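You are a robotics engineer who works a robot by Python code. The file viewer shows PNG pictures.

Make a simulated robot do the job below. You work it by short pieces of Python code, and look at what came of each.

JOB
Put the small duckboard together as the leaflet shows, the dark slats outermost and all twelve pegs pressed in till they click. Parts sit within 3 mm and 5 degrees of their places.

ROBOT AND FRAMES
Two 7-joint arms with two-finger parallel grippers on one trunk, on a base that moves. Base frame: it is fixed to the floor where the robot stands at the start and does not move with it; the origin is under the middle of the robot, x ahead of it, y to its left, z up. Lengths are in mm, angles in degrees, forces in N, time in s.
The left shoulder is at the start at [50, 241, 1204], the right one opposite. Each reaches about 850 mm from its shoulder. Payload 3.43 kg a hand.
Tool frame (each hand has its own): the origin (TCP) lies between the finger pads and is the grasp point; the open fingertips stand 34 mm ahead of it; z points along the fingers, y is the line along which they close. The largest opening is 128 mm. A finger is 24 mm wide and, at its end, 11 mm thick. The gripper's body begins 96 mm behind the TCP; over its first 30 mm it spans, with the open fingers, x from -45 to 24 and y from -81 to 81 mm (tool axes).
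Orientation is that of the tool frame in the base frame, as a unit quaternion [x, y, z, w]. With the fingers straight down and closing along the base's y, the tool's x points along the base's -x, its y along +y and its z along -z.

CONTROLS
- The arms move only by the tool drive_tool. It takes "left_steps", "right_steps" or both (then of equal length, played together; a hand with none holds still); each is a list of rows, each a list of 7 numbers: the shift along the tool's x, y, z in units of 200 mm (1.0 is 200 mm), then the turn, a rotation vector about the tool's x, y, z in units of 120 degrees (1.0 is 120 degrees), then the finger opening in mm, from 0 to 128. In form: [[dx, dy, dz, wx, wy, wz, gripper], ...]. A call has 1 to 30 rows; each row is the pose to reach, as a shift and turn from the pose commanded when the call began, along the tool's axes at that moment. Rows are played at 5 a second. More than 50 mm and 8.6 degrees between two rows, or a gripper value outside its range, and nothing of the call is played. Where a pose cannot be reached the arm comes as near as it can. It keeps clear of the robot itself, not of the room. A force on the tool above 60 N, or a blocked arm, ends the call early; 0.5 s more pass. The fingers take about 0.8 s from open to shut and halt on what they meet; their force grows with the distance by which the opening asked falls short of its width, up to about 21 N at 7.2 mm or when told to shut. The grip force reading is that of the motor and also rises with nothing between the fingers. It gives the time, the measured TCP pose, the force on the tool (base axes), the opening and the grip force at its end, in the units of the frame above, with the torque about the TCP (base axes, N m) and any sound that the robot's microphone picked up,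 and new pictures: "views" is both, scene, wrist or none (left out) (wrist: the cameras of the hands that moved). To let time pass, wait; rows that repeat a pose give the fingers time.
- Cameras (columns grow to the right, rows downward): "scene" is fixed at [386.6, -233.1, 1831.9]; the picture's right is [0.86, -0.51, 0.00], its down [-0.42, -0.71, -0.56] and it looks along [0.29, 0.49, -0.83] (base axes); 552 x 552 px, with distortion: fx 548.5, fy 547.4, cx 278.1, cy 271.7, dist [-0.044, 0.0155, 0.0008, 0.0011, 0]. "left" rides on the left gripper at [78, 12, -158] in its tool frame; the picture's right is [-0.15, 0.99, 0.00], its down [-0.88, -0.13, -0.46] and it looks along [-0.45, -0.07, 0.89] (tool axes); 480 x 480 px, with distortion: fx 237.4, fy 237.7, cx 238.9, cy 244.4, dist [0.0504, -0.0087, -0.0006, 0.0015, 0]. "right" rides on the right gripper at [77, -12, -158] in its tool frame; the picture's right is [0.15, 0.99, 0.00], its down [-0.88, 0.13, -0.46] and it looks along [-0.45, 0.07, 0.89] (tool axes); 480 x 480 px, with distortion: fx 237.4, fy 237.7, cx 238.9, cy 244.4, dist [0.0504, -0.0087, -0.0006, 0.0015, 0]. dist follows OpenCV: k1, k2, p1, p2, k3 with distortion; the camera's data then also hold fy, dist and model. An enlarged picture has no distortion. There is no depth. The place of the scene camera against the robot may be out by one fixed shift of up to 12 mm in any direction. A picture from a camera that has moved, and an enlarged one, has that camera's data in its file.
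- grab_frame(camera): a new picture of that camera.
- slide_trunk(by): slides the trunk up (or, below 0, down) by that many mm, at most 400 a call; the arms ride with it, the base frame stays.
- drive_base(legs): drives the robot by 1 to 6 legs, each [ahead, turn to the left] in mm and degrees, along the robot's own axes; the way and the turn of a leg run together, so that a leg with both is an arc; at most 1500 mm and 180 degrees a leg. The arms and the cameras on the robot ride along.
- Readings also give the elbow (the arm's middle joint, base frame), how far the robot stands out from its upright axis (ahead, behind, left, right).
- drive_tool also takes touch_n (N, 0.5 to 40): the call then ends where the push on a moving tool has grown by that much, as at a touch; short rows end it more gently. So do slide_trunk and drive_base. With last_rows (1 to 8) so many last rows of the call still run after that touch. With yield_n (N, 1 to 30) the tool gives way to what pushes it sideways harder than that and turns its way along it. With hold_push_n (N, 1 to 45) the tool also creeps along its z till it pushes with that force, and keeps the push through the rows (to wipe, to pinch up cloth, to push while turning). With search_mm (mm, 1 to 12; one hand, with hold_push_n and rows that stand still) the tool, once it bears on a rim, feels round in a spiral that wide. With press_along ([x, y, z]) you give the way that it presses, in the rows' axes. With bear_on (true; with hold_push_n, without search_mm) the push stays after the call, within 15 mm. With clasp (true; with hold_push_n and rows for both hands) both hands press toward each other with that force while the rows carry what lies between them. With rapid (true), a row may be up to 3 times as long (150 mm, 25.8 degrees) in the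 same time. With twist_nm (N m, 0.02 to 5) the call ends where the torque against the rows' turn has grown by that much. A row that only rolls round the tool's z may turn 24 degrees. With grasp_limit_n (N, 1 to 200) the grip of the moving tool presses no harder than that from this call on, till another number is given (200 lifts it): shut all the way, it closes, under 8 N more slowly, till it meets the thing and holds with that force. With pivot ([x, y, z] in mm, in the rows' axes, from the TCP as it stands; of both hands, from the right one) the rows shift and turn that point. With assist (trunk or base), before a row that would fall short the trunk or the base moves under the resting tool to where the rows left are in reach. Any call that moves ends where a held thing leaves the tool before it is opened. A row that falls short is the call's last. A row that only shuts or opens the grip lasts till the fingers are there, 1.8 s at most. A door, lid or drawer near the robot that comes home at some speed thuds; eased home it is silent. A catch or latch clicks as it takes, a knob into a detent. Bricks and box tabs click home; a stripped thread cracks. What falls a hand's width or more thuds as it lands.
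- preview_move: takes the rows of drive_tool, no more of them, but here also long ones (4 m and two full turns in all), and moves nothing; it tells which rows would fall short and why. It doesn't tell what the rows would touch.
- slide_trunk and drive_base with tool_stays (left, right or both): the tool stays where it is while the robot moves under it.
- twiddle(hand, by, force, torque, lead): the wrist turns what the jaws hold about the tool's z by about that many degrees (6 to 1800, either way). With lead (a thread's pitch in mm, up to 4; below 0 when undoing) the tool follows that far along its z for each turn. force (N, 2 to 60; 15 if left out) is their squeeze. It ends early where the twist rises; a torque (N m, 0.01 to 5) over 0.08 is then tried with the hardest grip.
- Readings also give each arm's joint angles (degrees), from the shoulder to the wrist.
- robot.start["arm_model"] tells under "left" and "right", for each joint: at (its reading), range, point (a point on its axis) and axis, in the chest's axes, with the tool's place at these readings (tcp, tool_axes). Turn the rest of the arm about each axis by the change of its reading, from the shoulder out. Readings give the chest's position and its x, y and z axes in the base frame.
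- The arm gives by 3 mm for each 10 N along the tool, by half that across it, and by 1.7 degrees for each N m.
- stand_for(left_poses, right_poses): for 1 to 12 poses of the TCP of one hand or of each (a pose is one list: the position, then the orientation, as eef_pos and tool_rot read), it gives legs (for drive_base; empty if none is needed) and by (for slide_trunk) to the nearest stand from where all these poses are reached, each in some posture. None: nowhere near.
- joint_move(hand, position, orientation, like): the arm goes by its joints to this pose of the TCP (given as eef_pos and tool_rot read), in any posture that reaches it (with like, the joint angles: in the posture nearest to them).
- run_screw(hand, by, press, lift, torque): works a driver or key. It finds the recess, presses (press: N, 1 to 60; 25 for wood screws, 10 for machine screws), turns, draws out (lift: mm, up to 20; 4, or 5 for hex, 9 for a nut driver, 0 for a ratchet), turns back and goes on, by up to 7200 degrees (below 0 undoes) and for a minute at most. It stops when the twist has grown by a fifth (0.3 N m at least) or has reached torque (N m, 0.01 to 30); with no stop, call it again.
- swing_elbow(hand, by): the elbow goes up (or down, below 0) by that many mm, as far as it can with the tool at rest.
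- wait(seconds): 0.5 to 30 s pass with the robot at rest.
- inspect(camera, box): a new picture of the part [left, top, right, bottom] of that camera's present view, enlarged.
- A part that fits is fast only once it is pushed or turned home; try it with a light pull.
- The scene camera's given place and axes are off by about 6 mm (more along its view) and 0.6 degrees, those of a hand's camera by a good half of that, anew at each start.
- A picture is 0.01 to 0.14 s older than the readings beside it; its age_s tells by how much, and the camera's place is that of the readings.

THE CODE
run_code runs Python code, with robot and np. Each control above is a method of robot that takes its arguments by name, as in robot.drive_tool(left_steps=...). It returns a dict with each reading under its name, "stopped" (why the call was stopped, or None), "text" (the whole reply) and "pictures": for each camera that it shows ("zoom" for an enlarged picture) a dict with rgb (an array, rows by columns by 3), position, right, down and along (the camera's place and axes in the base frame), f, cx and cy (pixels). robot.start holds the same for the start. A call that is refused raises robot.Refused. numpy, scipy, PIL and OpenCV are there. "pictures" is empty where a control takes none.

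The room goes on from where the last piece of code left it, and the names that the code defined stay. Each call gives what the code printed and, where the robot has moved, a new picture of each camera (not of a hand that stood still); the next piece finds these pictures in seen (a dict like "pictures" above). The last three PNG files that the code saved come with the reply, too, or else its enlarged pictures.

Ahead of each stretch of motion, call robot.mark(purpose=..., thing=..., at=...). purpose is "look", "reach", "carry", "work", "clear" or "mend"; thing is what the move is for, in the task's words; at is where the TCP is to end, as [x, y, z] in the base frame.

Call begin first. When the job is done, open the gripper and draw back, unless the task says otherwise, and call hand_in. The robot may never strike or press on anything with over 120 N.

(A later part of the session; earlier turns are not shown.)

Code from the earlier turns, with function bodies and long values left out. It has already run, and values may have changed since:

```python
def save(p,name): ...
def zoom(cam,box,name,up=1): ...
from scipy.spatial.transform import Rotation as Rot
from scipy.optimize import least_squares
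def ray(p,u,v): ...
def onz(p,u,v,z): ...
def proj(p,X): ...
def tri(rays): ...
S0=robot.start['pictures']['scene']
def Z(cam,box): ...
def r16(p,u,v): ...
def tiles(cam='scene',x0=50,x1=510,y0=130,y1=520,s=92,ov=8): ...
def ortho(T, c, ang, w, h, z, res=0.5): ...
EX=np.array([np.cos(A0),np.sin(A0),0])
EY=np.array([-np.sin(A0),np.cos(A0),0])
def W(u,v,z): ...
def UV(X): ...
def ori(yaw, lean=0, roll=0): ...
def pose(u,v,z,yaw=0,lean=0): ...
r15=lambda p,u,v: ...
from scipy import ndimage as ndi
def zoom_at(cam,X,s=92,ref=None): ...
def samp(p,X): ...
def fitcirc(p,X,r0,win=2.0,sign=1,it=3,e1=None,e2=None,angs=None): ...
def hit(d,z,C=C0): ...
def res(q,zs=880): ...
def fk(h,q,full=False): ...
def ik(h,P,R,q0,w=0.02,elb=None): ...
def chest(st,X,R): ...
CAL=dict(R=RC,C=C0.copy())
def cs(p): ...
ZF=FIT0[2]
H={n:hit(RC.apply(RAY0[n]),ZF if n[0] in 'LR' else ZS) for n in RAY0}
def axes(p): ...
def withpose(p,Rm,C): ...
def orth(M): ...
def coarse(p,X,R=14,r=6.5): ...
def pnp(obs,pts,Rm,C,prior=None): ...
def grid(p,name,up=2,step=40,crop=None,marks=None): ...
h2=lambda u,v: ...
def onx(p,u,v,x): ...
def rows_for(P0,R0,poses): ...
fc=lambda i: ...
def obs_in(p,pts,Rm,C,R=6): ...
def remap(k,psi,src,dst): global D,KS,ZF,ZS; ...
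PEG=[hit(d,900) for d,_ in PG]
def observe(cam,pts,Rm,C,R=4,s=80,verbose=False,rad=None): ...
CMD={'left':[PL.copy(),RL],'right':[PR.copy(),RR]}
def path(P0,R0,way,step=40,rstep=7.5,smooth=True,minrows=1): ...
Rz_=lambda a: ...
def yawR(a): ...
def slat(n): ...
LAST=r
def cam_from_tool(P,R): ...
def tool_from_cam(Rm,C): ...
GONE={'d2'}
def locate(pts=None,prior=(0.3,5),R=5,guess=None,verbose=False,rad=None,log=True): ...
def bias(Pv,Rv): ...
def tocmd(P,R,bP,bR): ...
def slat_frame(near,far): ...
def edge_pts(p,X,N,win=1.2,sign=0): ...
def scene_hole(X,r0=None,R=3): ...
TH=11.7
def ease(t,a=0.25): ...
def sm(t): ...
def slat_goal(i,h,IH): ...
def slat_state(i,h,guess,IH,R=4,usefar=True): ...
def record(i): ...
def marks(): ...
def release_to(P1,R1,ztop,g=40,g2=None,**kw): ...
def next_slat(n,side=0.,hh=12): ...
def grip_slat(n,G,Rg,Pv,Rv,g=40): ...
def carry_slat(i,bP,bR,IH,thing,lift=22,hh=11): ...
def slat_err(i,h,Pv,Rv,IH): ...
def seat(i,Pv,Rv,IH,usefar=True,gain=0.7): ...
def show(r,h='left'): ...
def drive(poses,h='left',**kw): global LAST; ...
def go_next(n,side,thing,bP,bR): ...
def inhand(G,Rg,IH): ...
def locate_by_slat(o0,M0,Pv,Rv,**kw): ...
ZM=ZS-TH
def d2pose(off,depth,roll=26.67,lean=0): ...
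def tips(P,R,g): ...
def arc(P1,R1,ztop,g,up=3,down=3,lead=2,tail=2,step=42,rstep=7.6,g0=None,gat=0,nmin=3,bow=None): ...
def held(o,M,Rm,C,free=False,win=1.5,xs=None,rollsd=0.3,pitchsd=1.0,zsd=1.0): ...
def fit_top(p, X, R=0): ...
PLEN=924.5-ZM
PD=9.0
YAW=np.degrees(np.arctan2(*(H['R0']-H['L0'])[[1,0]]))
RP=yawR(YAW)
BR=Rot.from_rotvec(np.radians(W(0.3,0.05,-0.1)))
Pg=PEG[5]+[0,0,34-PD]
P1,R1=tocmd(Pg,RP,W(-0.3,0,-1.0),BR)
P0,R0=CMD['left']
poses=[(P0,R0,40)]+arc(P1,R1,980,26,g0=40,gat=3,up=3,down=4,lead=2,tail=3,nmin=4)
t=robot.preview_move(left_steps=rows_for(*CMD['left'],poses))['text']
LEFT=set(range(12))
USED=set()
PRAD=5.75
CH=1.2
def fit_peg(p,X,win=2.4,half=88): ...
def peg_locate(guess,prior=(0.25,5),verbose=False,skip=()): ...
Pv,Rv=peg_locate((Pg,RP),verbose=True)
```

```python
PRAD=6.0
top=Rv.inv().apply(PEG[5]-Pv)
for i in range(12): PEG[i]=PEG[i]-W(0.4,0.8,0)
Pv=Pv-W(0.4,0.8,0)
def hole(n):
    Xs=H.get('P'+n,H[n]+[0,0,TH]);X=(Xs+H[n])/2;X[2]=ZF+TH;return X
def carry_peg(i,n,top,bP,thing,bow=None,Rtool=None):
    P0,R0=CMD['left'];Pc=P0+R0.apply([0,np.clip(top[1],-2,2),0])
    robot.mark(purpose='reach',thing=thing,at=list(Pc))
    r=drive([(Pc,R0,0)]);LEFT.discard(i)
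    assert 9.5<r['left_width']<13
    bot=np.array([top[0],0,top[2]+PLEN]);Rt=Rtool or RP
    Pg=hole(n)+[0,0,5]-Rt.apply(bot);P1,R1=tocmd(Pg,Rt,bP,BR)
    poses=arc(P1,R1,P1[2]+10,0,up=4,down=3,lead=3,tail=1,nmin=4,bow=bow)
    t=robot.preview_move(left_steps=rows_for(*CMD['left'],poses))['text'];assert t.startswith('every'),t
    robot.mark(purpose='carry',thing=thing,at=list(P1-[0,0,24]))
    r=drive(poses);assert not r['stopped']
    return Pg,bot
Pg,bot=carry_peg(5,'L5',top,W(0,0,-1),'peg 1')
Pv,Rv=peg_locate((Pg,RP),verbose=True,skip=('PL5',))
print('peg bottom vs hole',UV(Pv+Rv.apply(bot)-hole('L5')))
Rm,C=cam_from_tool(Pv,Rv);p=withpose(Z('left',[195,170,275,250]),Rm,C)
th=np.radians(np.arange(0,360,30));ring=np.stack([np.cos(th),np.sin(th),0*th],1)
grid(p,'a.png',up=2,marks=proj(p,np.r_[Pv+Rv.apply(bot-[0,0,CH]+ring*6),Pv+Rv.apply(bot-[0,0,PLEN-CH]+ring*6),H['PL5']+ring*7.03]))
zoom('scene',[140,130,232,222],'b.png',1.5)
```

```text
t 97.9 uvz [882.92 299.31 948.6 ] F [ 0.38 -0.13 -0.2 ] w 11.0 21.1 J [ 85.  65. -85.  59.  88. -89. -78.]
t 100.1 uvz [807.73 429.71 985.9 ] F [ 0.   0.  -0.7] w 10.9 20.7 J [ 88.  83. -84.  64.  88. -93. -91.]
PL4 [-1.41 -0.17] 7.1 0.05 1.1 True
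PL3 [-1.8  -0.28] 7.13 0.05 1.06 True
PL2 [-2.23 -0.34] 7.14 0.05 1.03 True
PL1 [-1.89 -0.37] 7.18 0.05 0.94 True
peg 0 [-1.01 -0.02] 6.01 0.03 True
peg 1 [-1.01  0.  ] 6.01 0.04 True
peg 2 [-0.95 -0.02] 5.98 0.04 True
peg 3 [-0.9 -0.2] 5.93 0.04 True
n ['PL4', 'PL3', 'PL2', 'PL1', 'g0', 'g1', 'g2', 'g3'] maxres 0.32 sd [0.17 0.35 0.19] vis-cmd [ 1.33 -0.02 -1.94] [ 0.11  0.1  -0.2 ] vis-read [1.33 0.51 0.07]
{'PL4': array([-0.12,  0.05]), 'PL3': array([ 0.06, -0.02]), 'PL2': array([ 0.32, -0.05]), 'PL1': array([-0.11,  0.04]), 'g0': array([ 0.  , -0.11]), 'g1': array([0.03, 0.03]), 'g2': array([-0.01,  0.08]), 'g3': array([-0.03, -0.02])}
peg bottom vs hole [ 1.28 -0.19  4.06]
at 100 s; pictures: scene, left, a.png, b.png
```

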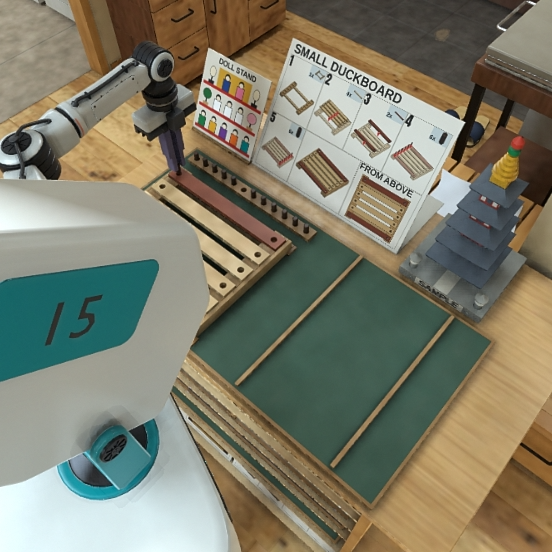

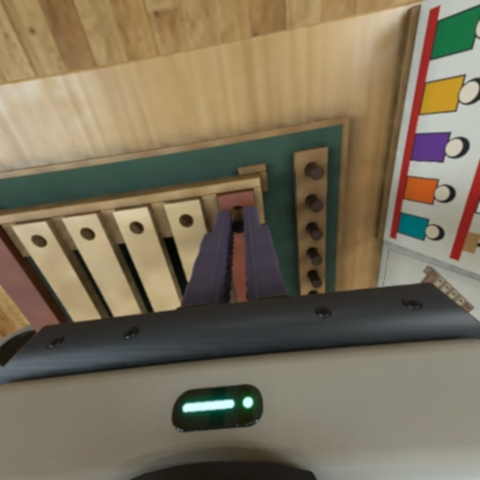

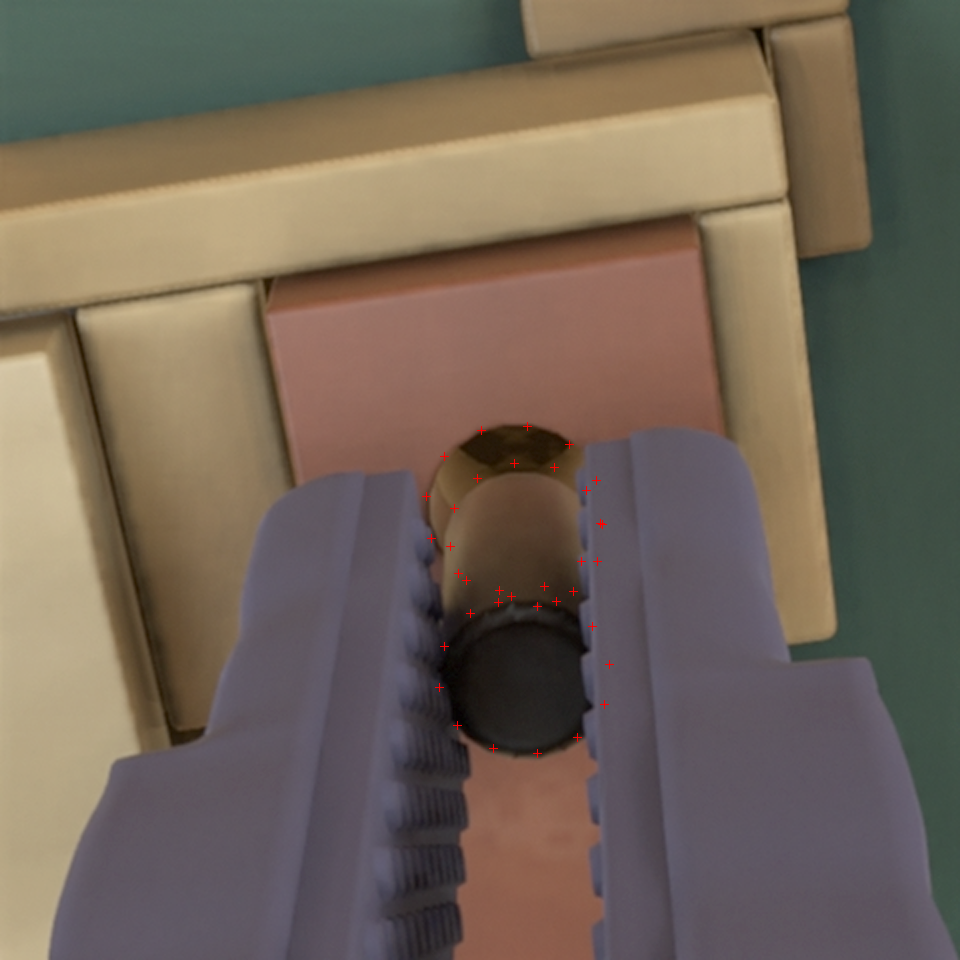

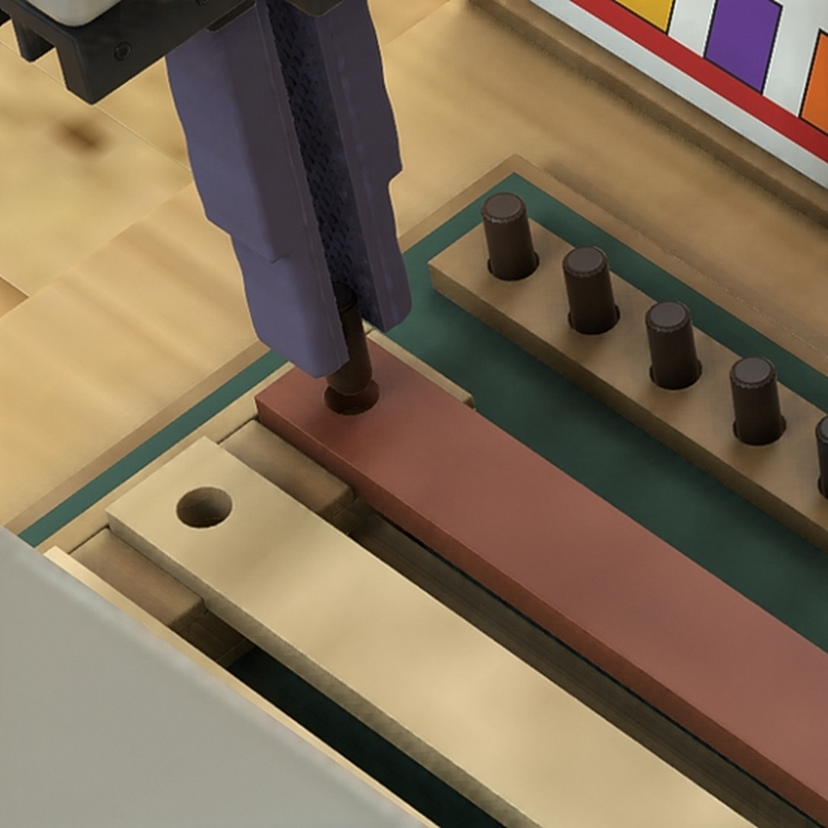

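```python
def fit_near(p,X,half=55,win=1.5,off=0):
    X=np.array(X,float);d=p['position']-X;az=np.arctan2(d@EY,d@EX)+np.radians(off)
    for wn in (win,0.8):
        th=az+np.radians(np.arange(-half,half+1,3));N=np.cos(th)[:,None]*EX+np.sin(th)[:,None]*EY
        Y,ok=edge_pts(p,X+N*6,N,wn)
        s_=least_squares(lambda q:np.linalg.norm(Y-(X+EX*q[0]+EY*q[1]),axis=1)-6,[0,0],loss='cauchy',f_scale=0.15);X=X+EX*s_.x[0]+EY*s_.x[1]
    return X,np.median(np.abs(s_.fun)),len(Y)
B0=Pv+Rv.apply(bot-[0,0,CH])
Xh=fit_near(p,B0);print(UV(Xh[0]-B0),Xh[1:])
ps=cs(zoom_at('scene',B0,92,cs(S0)))
grid(ps,'a.png',up=5,crop=(176,176,376,376),marks=proj(ps,np.r_[B0+ring*6,B0+ring*6+[0,0,PLEN-2*CH]]))
```

```text
[-0.42 -0.75  0.  ] (np.float64(0.01568042482828602), 37)
at 100 s; pictures: a.png
```

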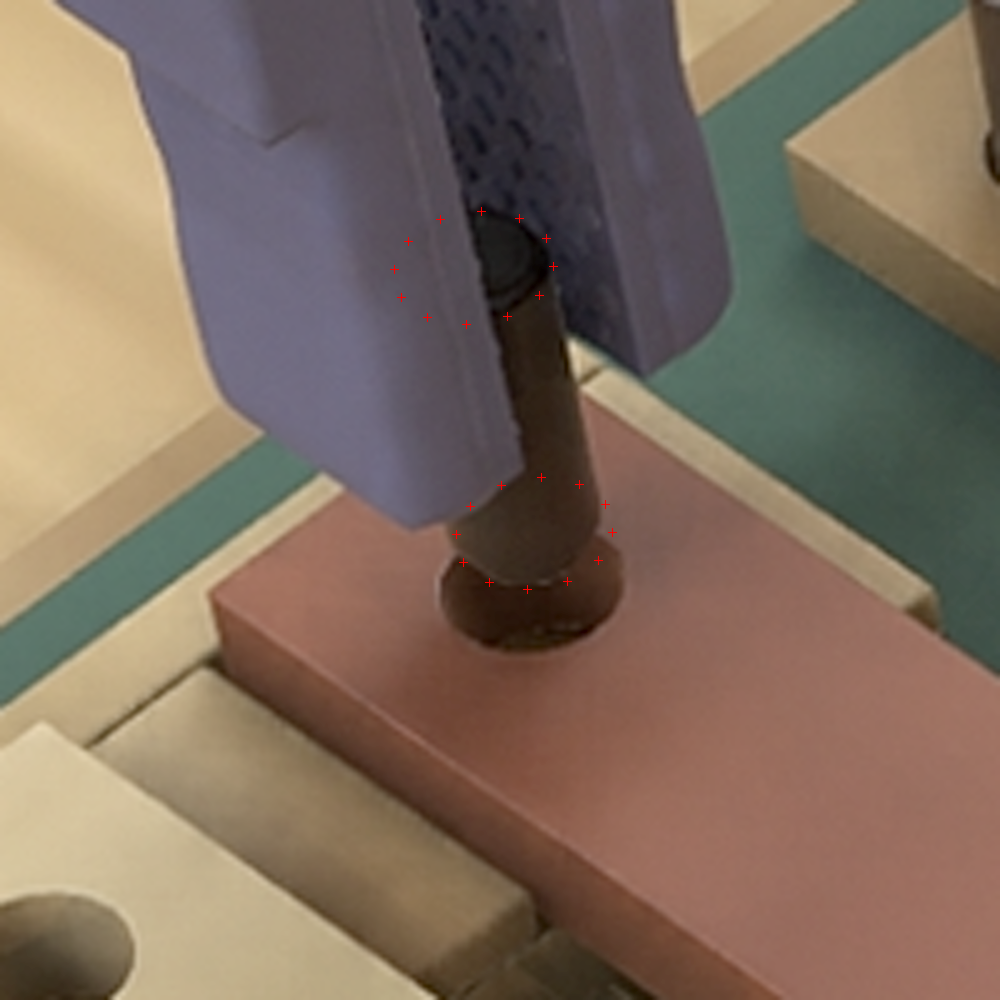

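```python
def insert(n,Pv,Rv,bot,off=np.zeros(3),touch=8):
    err=Pv+Rv.apply(bot)+off-hole(n);P0,R0=CMD['left']
    Pxy=P0-[err[0],err[1],0];drop=tips(Pv,Rv,12)[:,2].min()-(ZF+TH+1.5)
    hs=[min(1.5,err[2]-2)]+list(np.linspace(err[2],drop,5))
    r=drive([(Pxy-[0,0,hh],R0,0) for hh in hs],touch_n=touch)
    print('dropped',P0[2]-CMD['left'][0][2],'of',drop);return r,drop-(P0[2]-CMD['left'][0][2])
robot.mark(purpose='work',thing='peg 1',at=list(hole('L5')+[0,0,35.5]))
r,rest=insert('L5',Pv,Rv,bot,off=W(-0.3,-0.1,0))
Pv,Rv=peg_locate((hole('L5')+[0,0,35.5+rest]+W(0,-0.9,0),RP),skip=('PL5',));print('tips over slat',Pv[2]-34-ZF-TH,UV(Pv+Rv.apply(bot)-hole('L5')))
zoom('left',[195,180,275,260],'a.png',1.8);zoom('scene',[140,130,232,222],'b.png',1.5)
```

```text
t 101.7 uvz [807.73 430.34 964.8 ] F [1.33 0.82 1.8 ] w 10.9 20.9 J [ 86.  84. -85.  64.  90. -90. -91.]
dropped 22.34337881998249 of 22.34337881998249
n ['PL4', 'PL3', 'PL2', 'PL1', 'g0', 'g1', 'g2', 'g3'] maxres 0.30 sd [0.15 0.28 0.16] vis-cmd [ 1.18 -0.22 -0.34] [ 0.26  0.03 -0.2 ] vis-read [ 0.21 -0.04  0.43]
tips over slat 3.1583122221014044 [  0.22   0.03 -16.68]
at 102 s; pictures: scene, left, a.png, b.png
```

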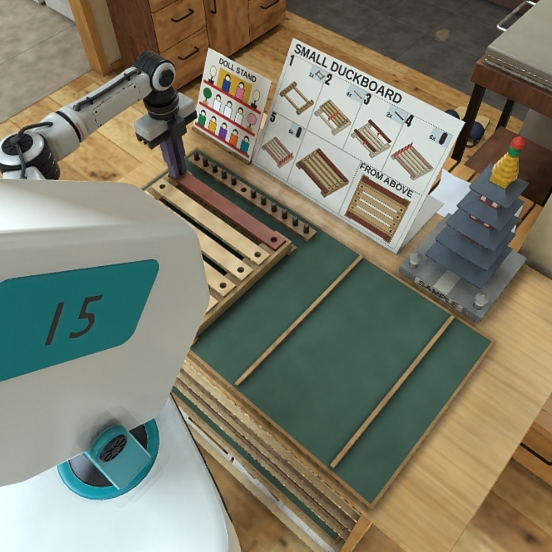

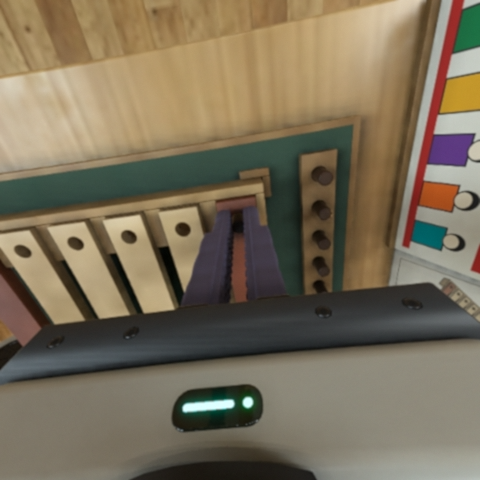

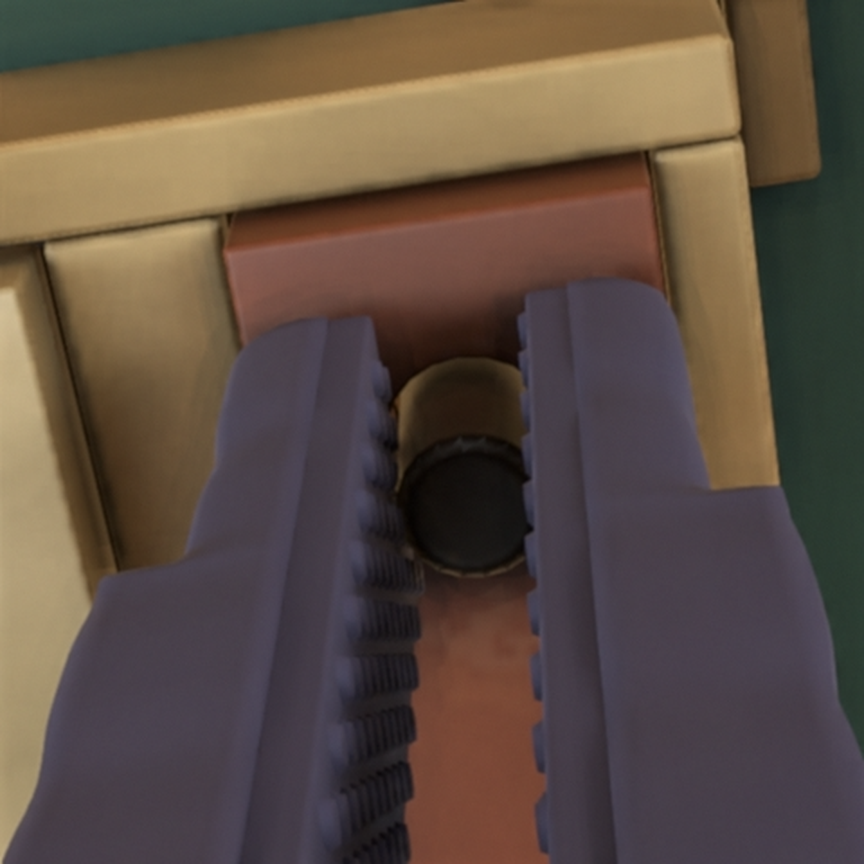

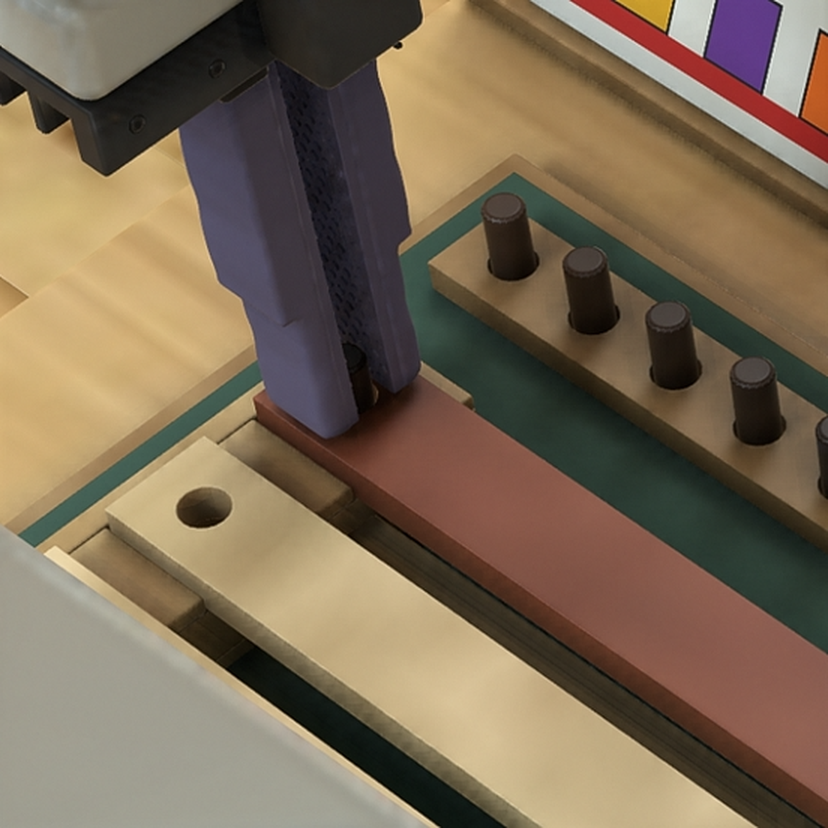

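```python
P0,R0=CMD['left']
r=drive([(P0,R0,18),(P0+[0,0,7],R0,18),(P0+[0,0,14],R0,18)])
Pv,Rv=peg_locate((Pv+[0,0,14],Rv),skip=('PL5',));print('tips over slat',Pv[2]-34-ZF-TH)
Rm,C=cam_from_tool(Pv,Rv)
X=hole('L5')
ps=cs(zoom_at('scene',X,92,cs(S0)));grid(ps,'a.png',up=5,crop=(176,176,376,376),marks=proj(ps,np.array([X+[0,0,hh]+W(3.9,-4.5,0) for hh in range(0,16,2)])))
p=withpose(Z('left',[195,170,275,250]),Rm,C);grid(p,'b.png',up=2,marks=proj(p,np.array([X+[0,0,hh]+W(0,-6,0) for hh in range(0,16,2)])))
```

```text
t 102.8 uvz [806.15 430.34 977.2 ] F [-0.06 -0.19 -0.3 ] w 17.8 0.1 J [ 87.  83. -84.  64.  89. -92. -92.]
n ['PL4', 'PL3', 'PL2', 'PL1', 'g0', 'g1', 'g2', 'g3'] maxres 0.29 sd [0.16 0.31 0.18] vis-cmd [ 0.53  0.26 -3.74] [-0.11  0.23 -0.21] vis-read [ 1.14  0.45 -1.37]
tips over slat 13.751076250517077
at 103 s; pictures: scene, left, a.png, b.png
```

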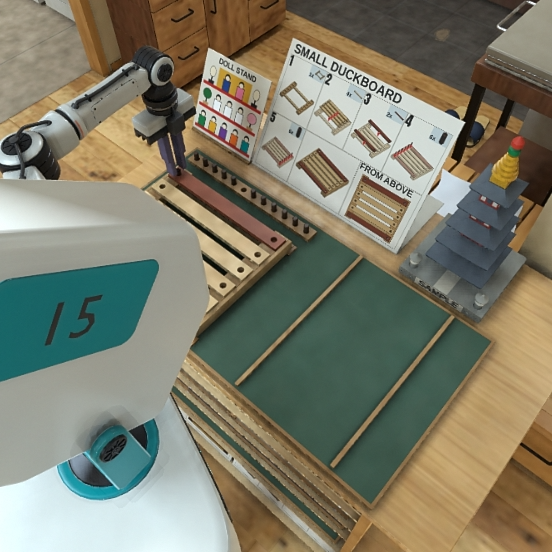

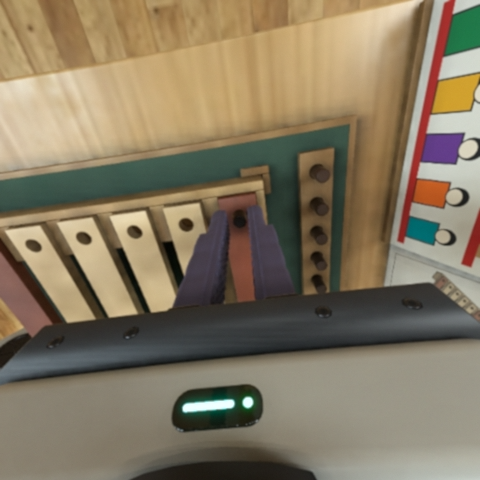

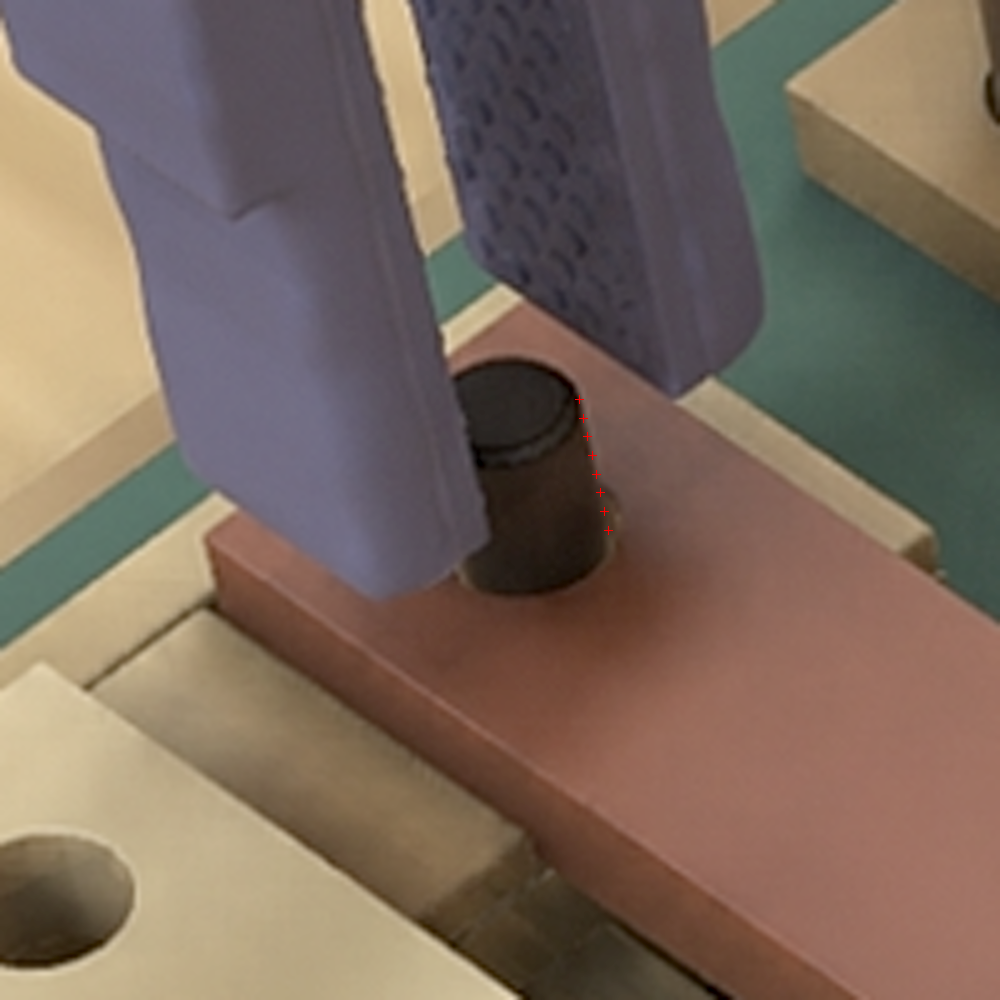

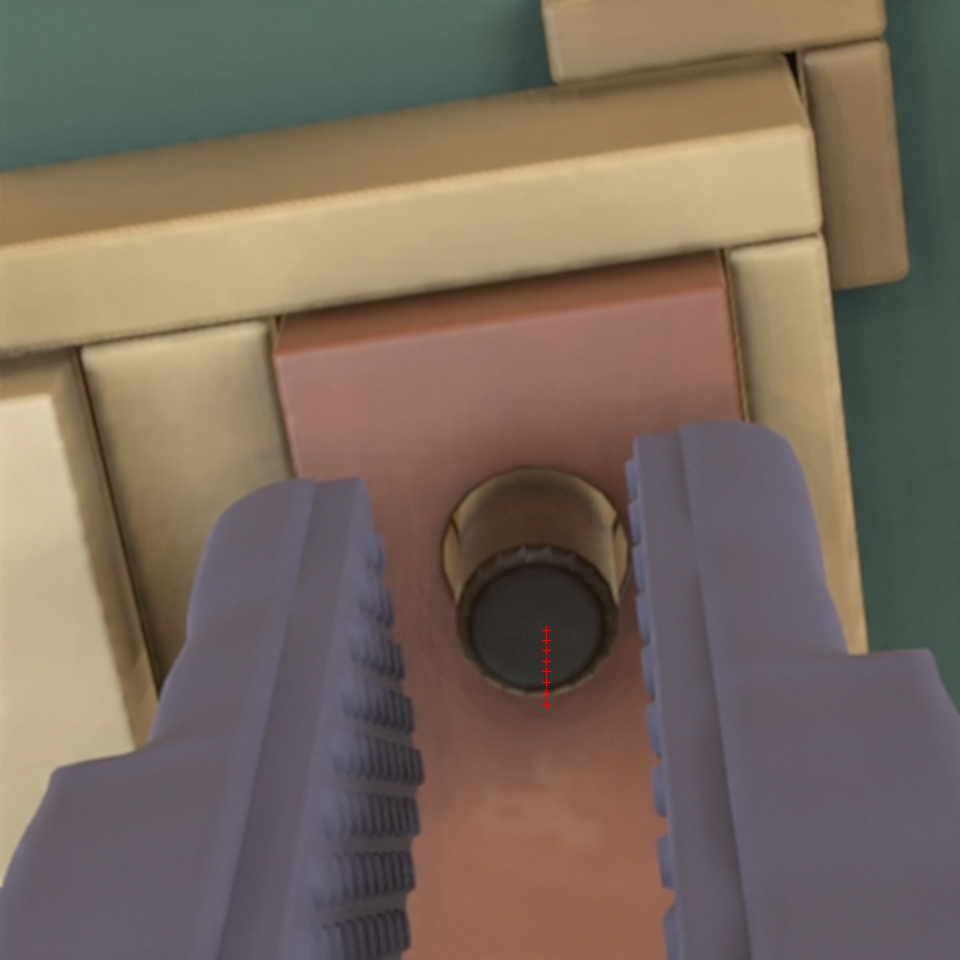

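```python
P0,R0=CMD['left']
r=drive([(P0+[0,0,3.5],R0,18),(P0+[0,0,3.5],R0,0)])
P0,R0=CMD['left'];z0=ZF+TH+34+1.0   # commanded height with the tips on the slat
r=drive([(np.r_[P0[:2],z],R0,0) for z in np.linspace(P0[2],z0-7,9)[1:]],touch_n=22)
print(r['text'])
Pv,Rv=peg_locate((np.r_[Pv[:2],r['left_eef_pos'][2]],Rv),skip=('PL5',));print('tips over slat',Pv[2]-34-ZF-TH)
ps=cs(zoom_at('scene',X,92,cs(S0)));grid(ps,'a.png',up=5,crop=(176,176,376,376))
```

```text
t 103.7 uvz [807.54 430.4  980.8 ] F [-0.41 -0.92  1.1 ] w 0.0 16.7 J [ 87.  83. -84.  63.  89. -93. -92.]
t 105.7 uvz [806.21 430.53 964.3 ] F [ 0.25  5.19 18.4 ] w 0.0 16.3 J [ 84.  83. -84.  64.  90. -89. -91.] heard: snap
t: 105.7
left_eef_pos: [629.1, 663.0, 964.3]
left_tool_rot: [0.587, 0.809, 0.003, 0.005]
left_force: [-1.4, 5.0, 18.4]
left_ft_torque: [0.15, 0.05, 0.02]
left_width: 0.0
left_grasp_force: 16.3
left_joint angles: [84.3, 83.4, -84.5, 63.8, 89.8, -89.1, -91.3]
left_elbow: [352.7, 545.5, 1200.1]
right_eef_pos: [491.5, -563.9, 1039.6]
right_tool_rot: [0.421, 0.907, 0.002, -0.001]
right_force: [0.1, -0.4, -0.2]
right_ft_torque: [0.01, -0.01, 0.03]
right_width: 127.8
right_grasp_force: 0.1
right_joint angles: [96.5, 110.3, -80.7, 109.4, -86.8, 105.2, -130.9]
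right_elbow: [204.3, -538.7, 1194.8]
left joints allow a turn about the tool's z of: [80.0, -260.0]
trunk travel left (down, up): [-375.0, 26.0]
robot x, y, heading: [244.1, -0.4, -0.4]
stands out: [451.0, 280.0, 763.0, 626.0]
chest position: [244.1, -2.5, 1204.9]
chest axes: [[1.0, -0.0029, 0.0014], [0.0029, 1.0, 0.0017], [-0.0014, -0.0017, 1.0]]
heard: snap
stops so far: 1
n ['PL4', 'PL3', 'PL2', 'g0', 'g1', 'g2', 'g3'] maxres 0.10 sd [0.17 0.3  0.16] vis-cmd [0.27 0.31 7.56] [ 0.3  -0.5   0.04] vis-read [ 0.82  0.3  -0.67]
tips over slat 1.5582888598557254
at 106 s; pictures: scene, left, a.png
```

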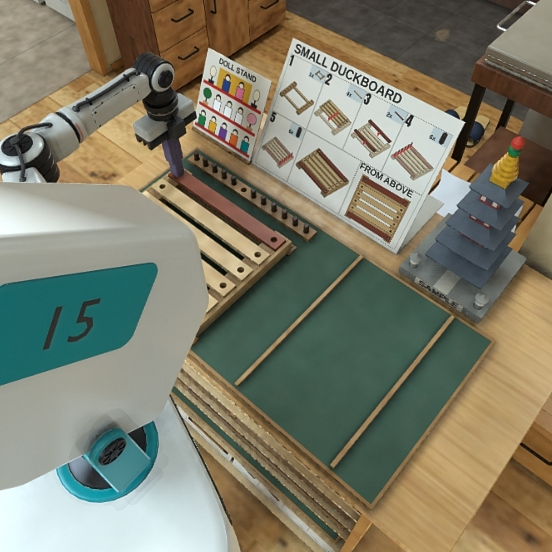

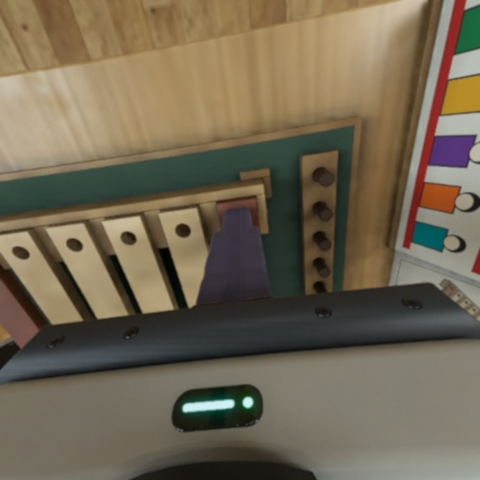

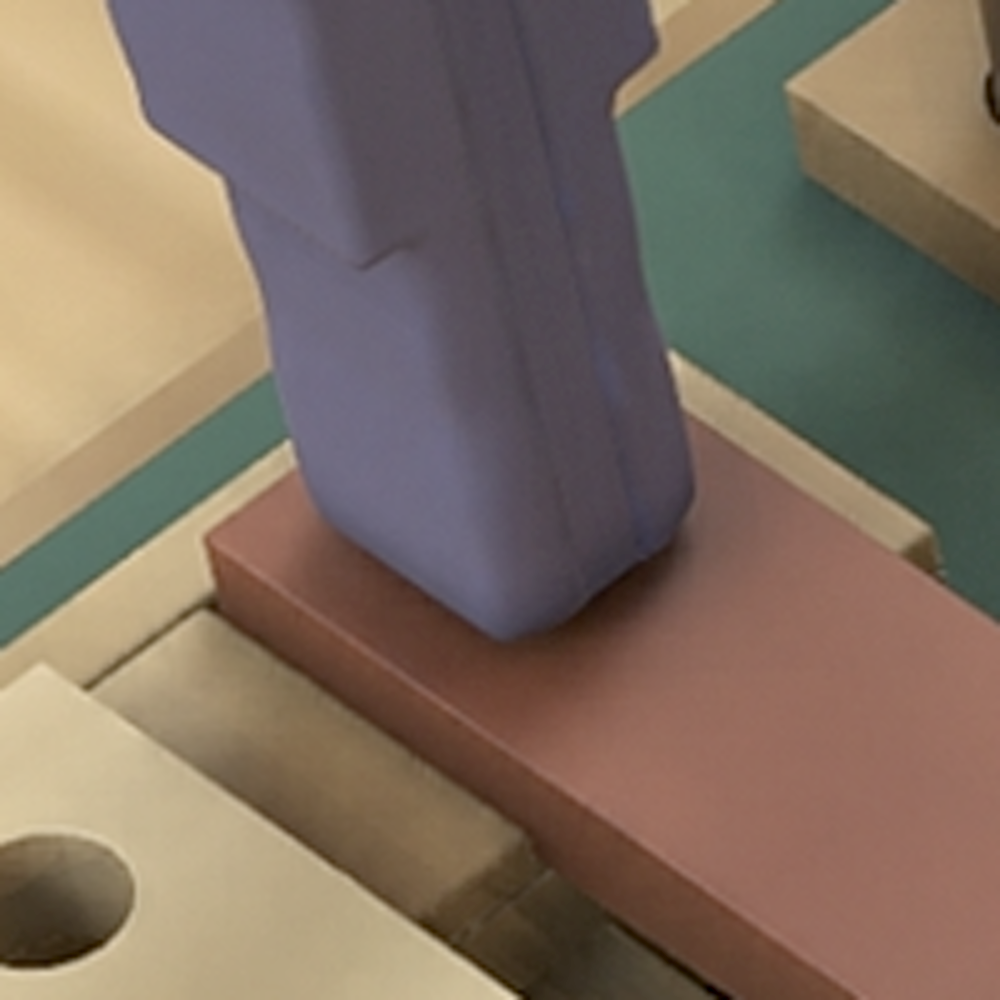

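```python
USED.add('PL5');DONE={'L5':'snap'}
PD=9.5
def reach_peg(i,thing,bP=W(0.1,0,-2.2),bow=None,Rtool=None):
    Rt=Rtool or RP
    Pg=PEG[i]-Rt.apply([0,0,34-PD]);P1,R1=tocmd(Pg,Rt,bP,BR)
    poses=arc(P1,R1,984,26,g0=0,gat=1,up=3,down=4,lead=2,tail=3,nmin=3,bow=bow)
    t=robot.preview_move(left_steps=rows_for(*CMD['left'],poses))['text'];assert t.startswith('every'),t
    robot.mark(purpose='reach',thing=thing,at=list(Pg))
    r=drive(poses);assert not r['stopped']
    Pv,Rv=peg_locate((Pg,Rt));top=Rv.inv().apply(PEG[i]-Pv);print('peg top in tool',top)
    return top,Pv,Rv
def peg_height(n):
    """height of a set peg's top over the slat, by the scene camera (None if hidden)"""
    X=H[n]+[0,0,TH];ps=cs(zoom_at('scene',X,92,cs(S0)));return ps
top,Pv,Rv=reach_peg(4,'peg 2')
X=hole('L5');ps=cs(zoom_at('scene',X,92,cs(S0)));grid(ps,'a.png',up=5,crop=(176,176,376,376),marks=proj(ps,np.array([H['L5']+[0,0,TH+hh] for hh in (0,2,4)])))
zoom('left',[195,180,275,260],'b.png',1.5)
```

```text
t 108.0 uvz [884.76 328.94 948.4 ] F [-0.51 -0.57 -0.3 ] w 25.6 0.0 J [ 85.  65. -85.  53.  88. -88. -83.]
n ['PL4', 'g0', 'g1', 'g2', 'g3', 'g4'] maxres 0.16 sd [0.11 0.34 0.07] vis-cmd [ 2.09 -0.46 -2.43] [ 0.21 -0.06  0.07] vis-read [ 0.25 -0.51  0.37]
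peg top in tool [ 0.49 -2.04 24.26]
at 108 s; pictures: scene, left, a.png, b.png
```

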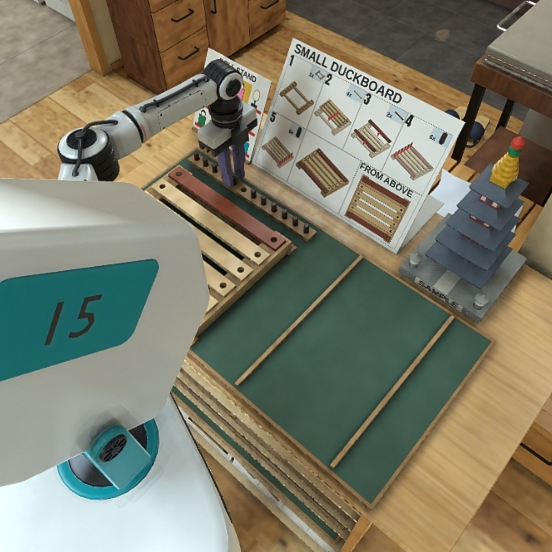

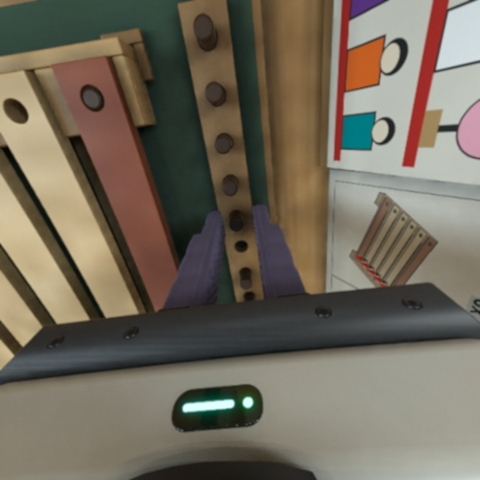

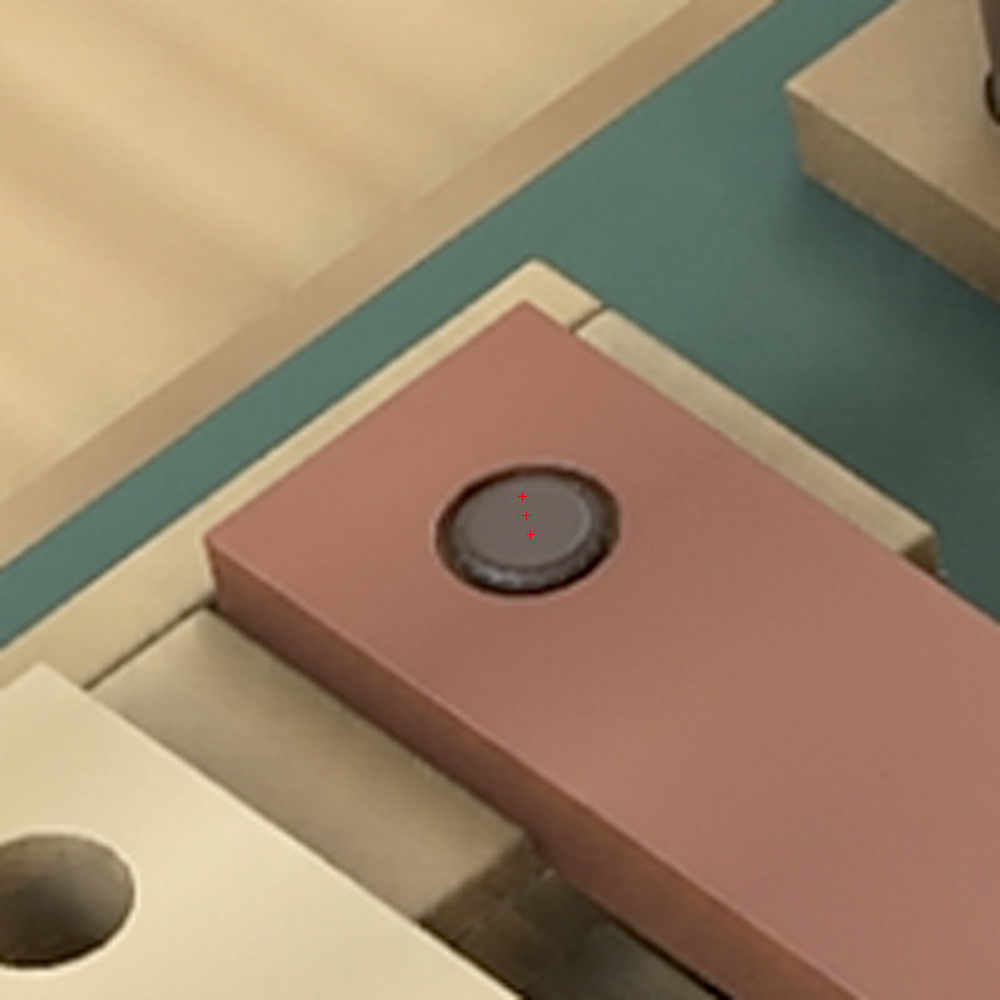

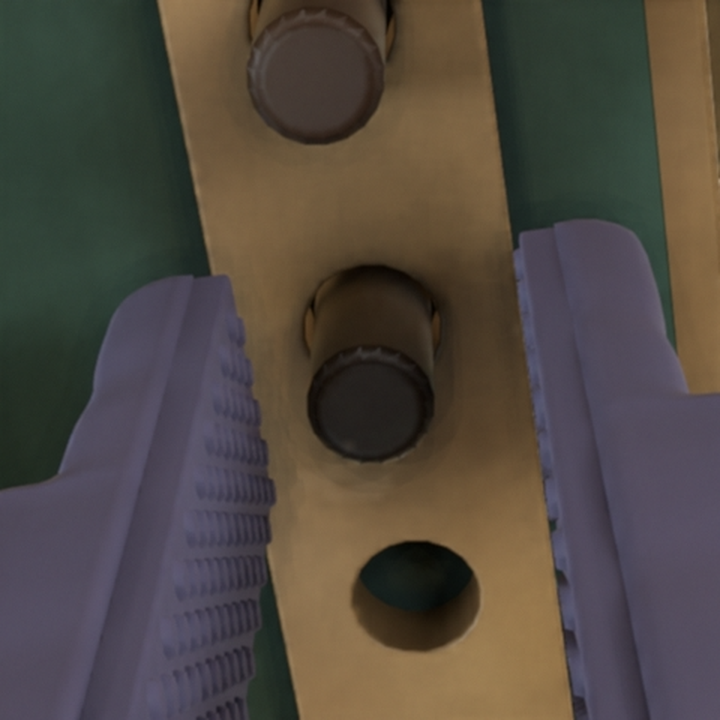

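```python
def aim(n,Pg,bot,Rt=None):
    Pv,Rv=peg_locate((Pg,Rt or RP),skip=('P'+n,))
    Rm,C=cam_from_tool(Pv,Rv);B0=Pv+Rv.apply(bot-[0,0,CH]);u,v=proj(withpose(seen0,Rm,C),B0)[0]
    p=withpose(Z('left',[int(u)-40,int(v)-40,int(u)+40,int(v)+40]),Rm,C)
    try:
        Xh,e,k=fit_near(p,B0);off=Xh-B0-W(-0.1,-0.7,0)
        if e>0.08 or k<25 or np.linalg.norm(off)>1.6: print('  bottom fit doubtful',UV(off),e,k);off=np.zeros(3)
    except Exception as ex: off=np.zeros(3)
    print('peg bottom vs hole',UV(Pv+Rv.apply(bot)+off-hole(n)),'in-hand off',UV(off)[:2])
    grid(p,'a.png',up=1.5,marks=proj(p,np.r_[B0+ring*6,H.get('P'+n,hole(n))+ring*7.03]))
    return Pv,Rv,off
seen0=robot.start['pictures']['left']
def press(n,thing,rest,top):
    P0,R0=CMD['left'];up=34-top[2]+7
    r=drive([(P0,R0,18),(P0+[0,0,up*0.5],R0,18),(P0+[0,0,up],R0,18),(P0+[0,0,up],R0,0)])
    assert r['left_width']<2,'fingers shut on the peg'
    P0,R0=CMD['left'];z0=ZF+TH+34+1.0
    robot.mark(purpose='work',thing=thing,at=list(hole(n)+[0,0,35.5]))
    r=drive([(np.r_[P0[:2],z],R0,0) for z in np.linspace(P0[2],z0-7,8)[1:]],touch_n=22)
    if 'snap' in r['text'] or 'click' in r['text']: DONE[n]='snap';return True
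    return False
def set_peg(i,n,top,thing,bP=W(1.0,0,-1.8),bow=None):
    global Pv,Rv
    Pg,bot=carry_peg(i,n,top,bP,thing,bow=bow)
    Pv,Rv,off=aim(n,Pg,bot)
    err=UV(Pv+Rv.apply(bot)+off-hole(n));assert np.abs(err[:2]).max()<3.5 and 2<err[2]<9
    robot.mark(purpose='work',thing=thing,at=list(hole(n)+[0,0,35.5]))
    r,rest=insert(n,Pv,Rv,bot,off=off)
    assert rest<5,'peg stopped early'
    return press(n,thing,rest,top)
USED=set()
ok=set_peg(4,'L4',top,'peg 2');print(ok)
if ok: top,Pv,Rv=reach_peg(3,'peg 3',bP=W(1.2,-0.3,-2.3))
zoom('scene',[140,150,232,242],'b.png',1.5)
```

```text
t 108.7 uvz [883.31 328.69 949.7 ] F [0.44 0.7  0.3 ] w 10.5 21.4 J [ 85.  66. -85.  55.  88. -89. -83.]
t 111.1 uvz [755.02 429.64 985.9 ] F [-1.14 -0.57 -0.5 ] w 10.5 21.0 J [ 88.  94. -85.  79.  90. -93. -87.]
n ['PL3', 'PL2', 'PL1', 'PL0', 'PL5', 'g0', 'g1'] maxres 0.64 sd [0.25 0.61 0.21] vis-cmd [ 0.38  0.77 -2.54] [ 0.34 -0.06  0.07] vis-read [1.53 0.03 1.03]
peg bottom vs hole [-0.03  1.05  4.26] in-hand off [0.49 0.24]
t 112.7 uvz [756.19 427.46 966.1 ] F [1.33 0.51 3.8 ] w 10.5 20.5 J [ 86.  94. -87.  79.  91. -89. -86.]
dropped 23.313837988881914 of 23.313837988881914
t 115.0 uvz [755.65 428.38 981.3 ] F [0.13 0.7  0.  ] w 0.0 16.8 J [ 87.  94. -85.  79.  90. -92. -86.]
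t 116.7 uvz [756.25 427.97 963.9 ] F [-0.35  2.75 19.4 ] w 0.0 16.5 J [ 85.  94. -86.  79.  91. -88. -86.] heard: snap
True
t 119.2 uvz [882.56 359.71 949.4 ] F [-0.35  0.54 -0.8 ] w 25.9 0.0 J [ 83.  66. -82.  48.  87. -89. -89.]
n ['PL4', 'PL5', 'g0', 'g1', 'g2', 'g3'] maxres 0.47 sd [0.17 0.59 0.23] vis-cmd [ 1.97 -0.31 -0.95] [-0.3   0.07  0.02] vis-read [1.53 0.07 0.95]
peg top in tool [ 0.28 -0.76 25.85]
at 119 s; pictures: scene, left, a.png, b.png
```

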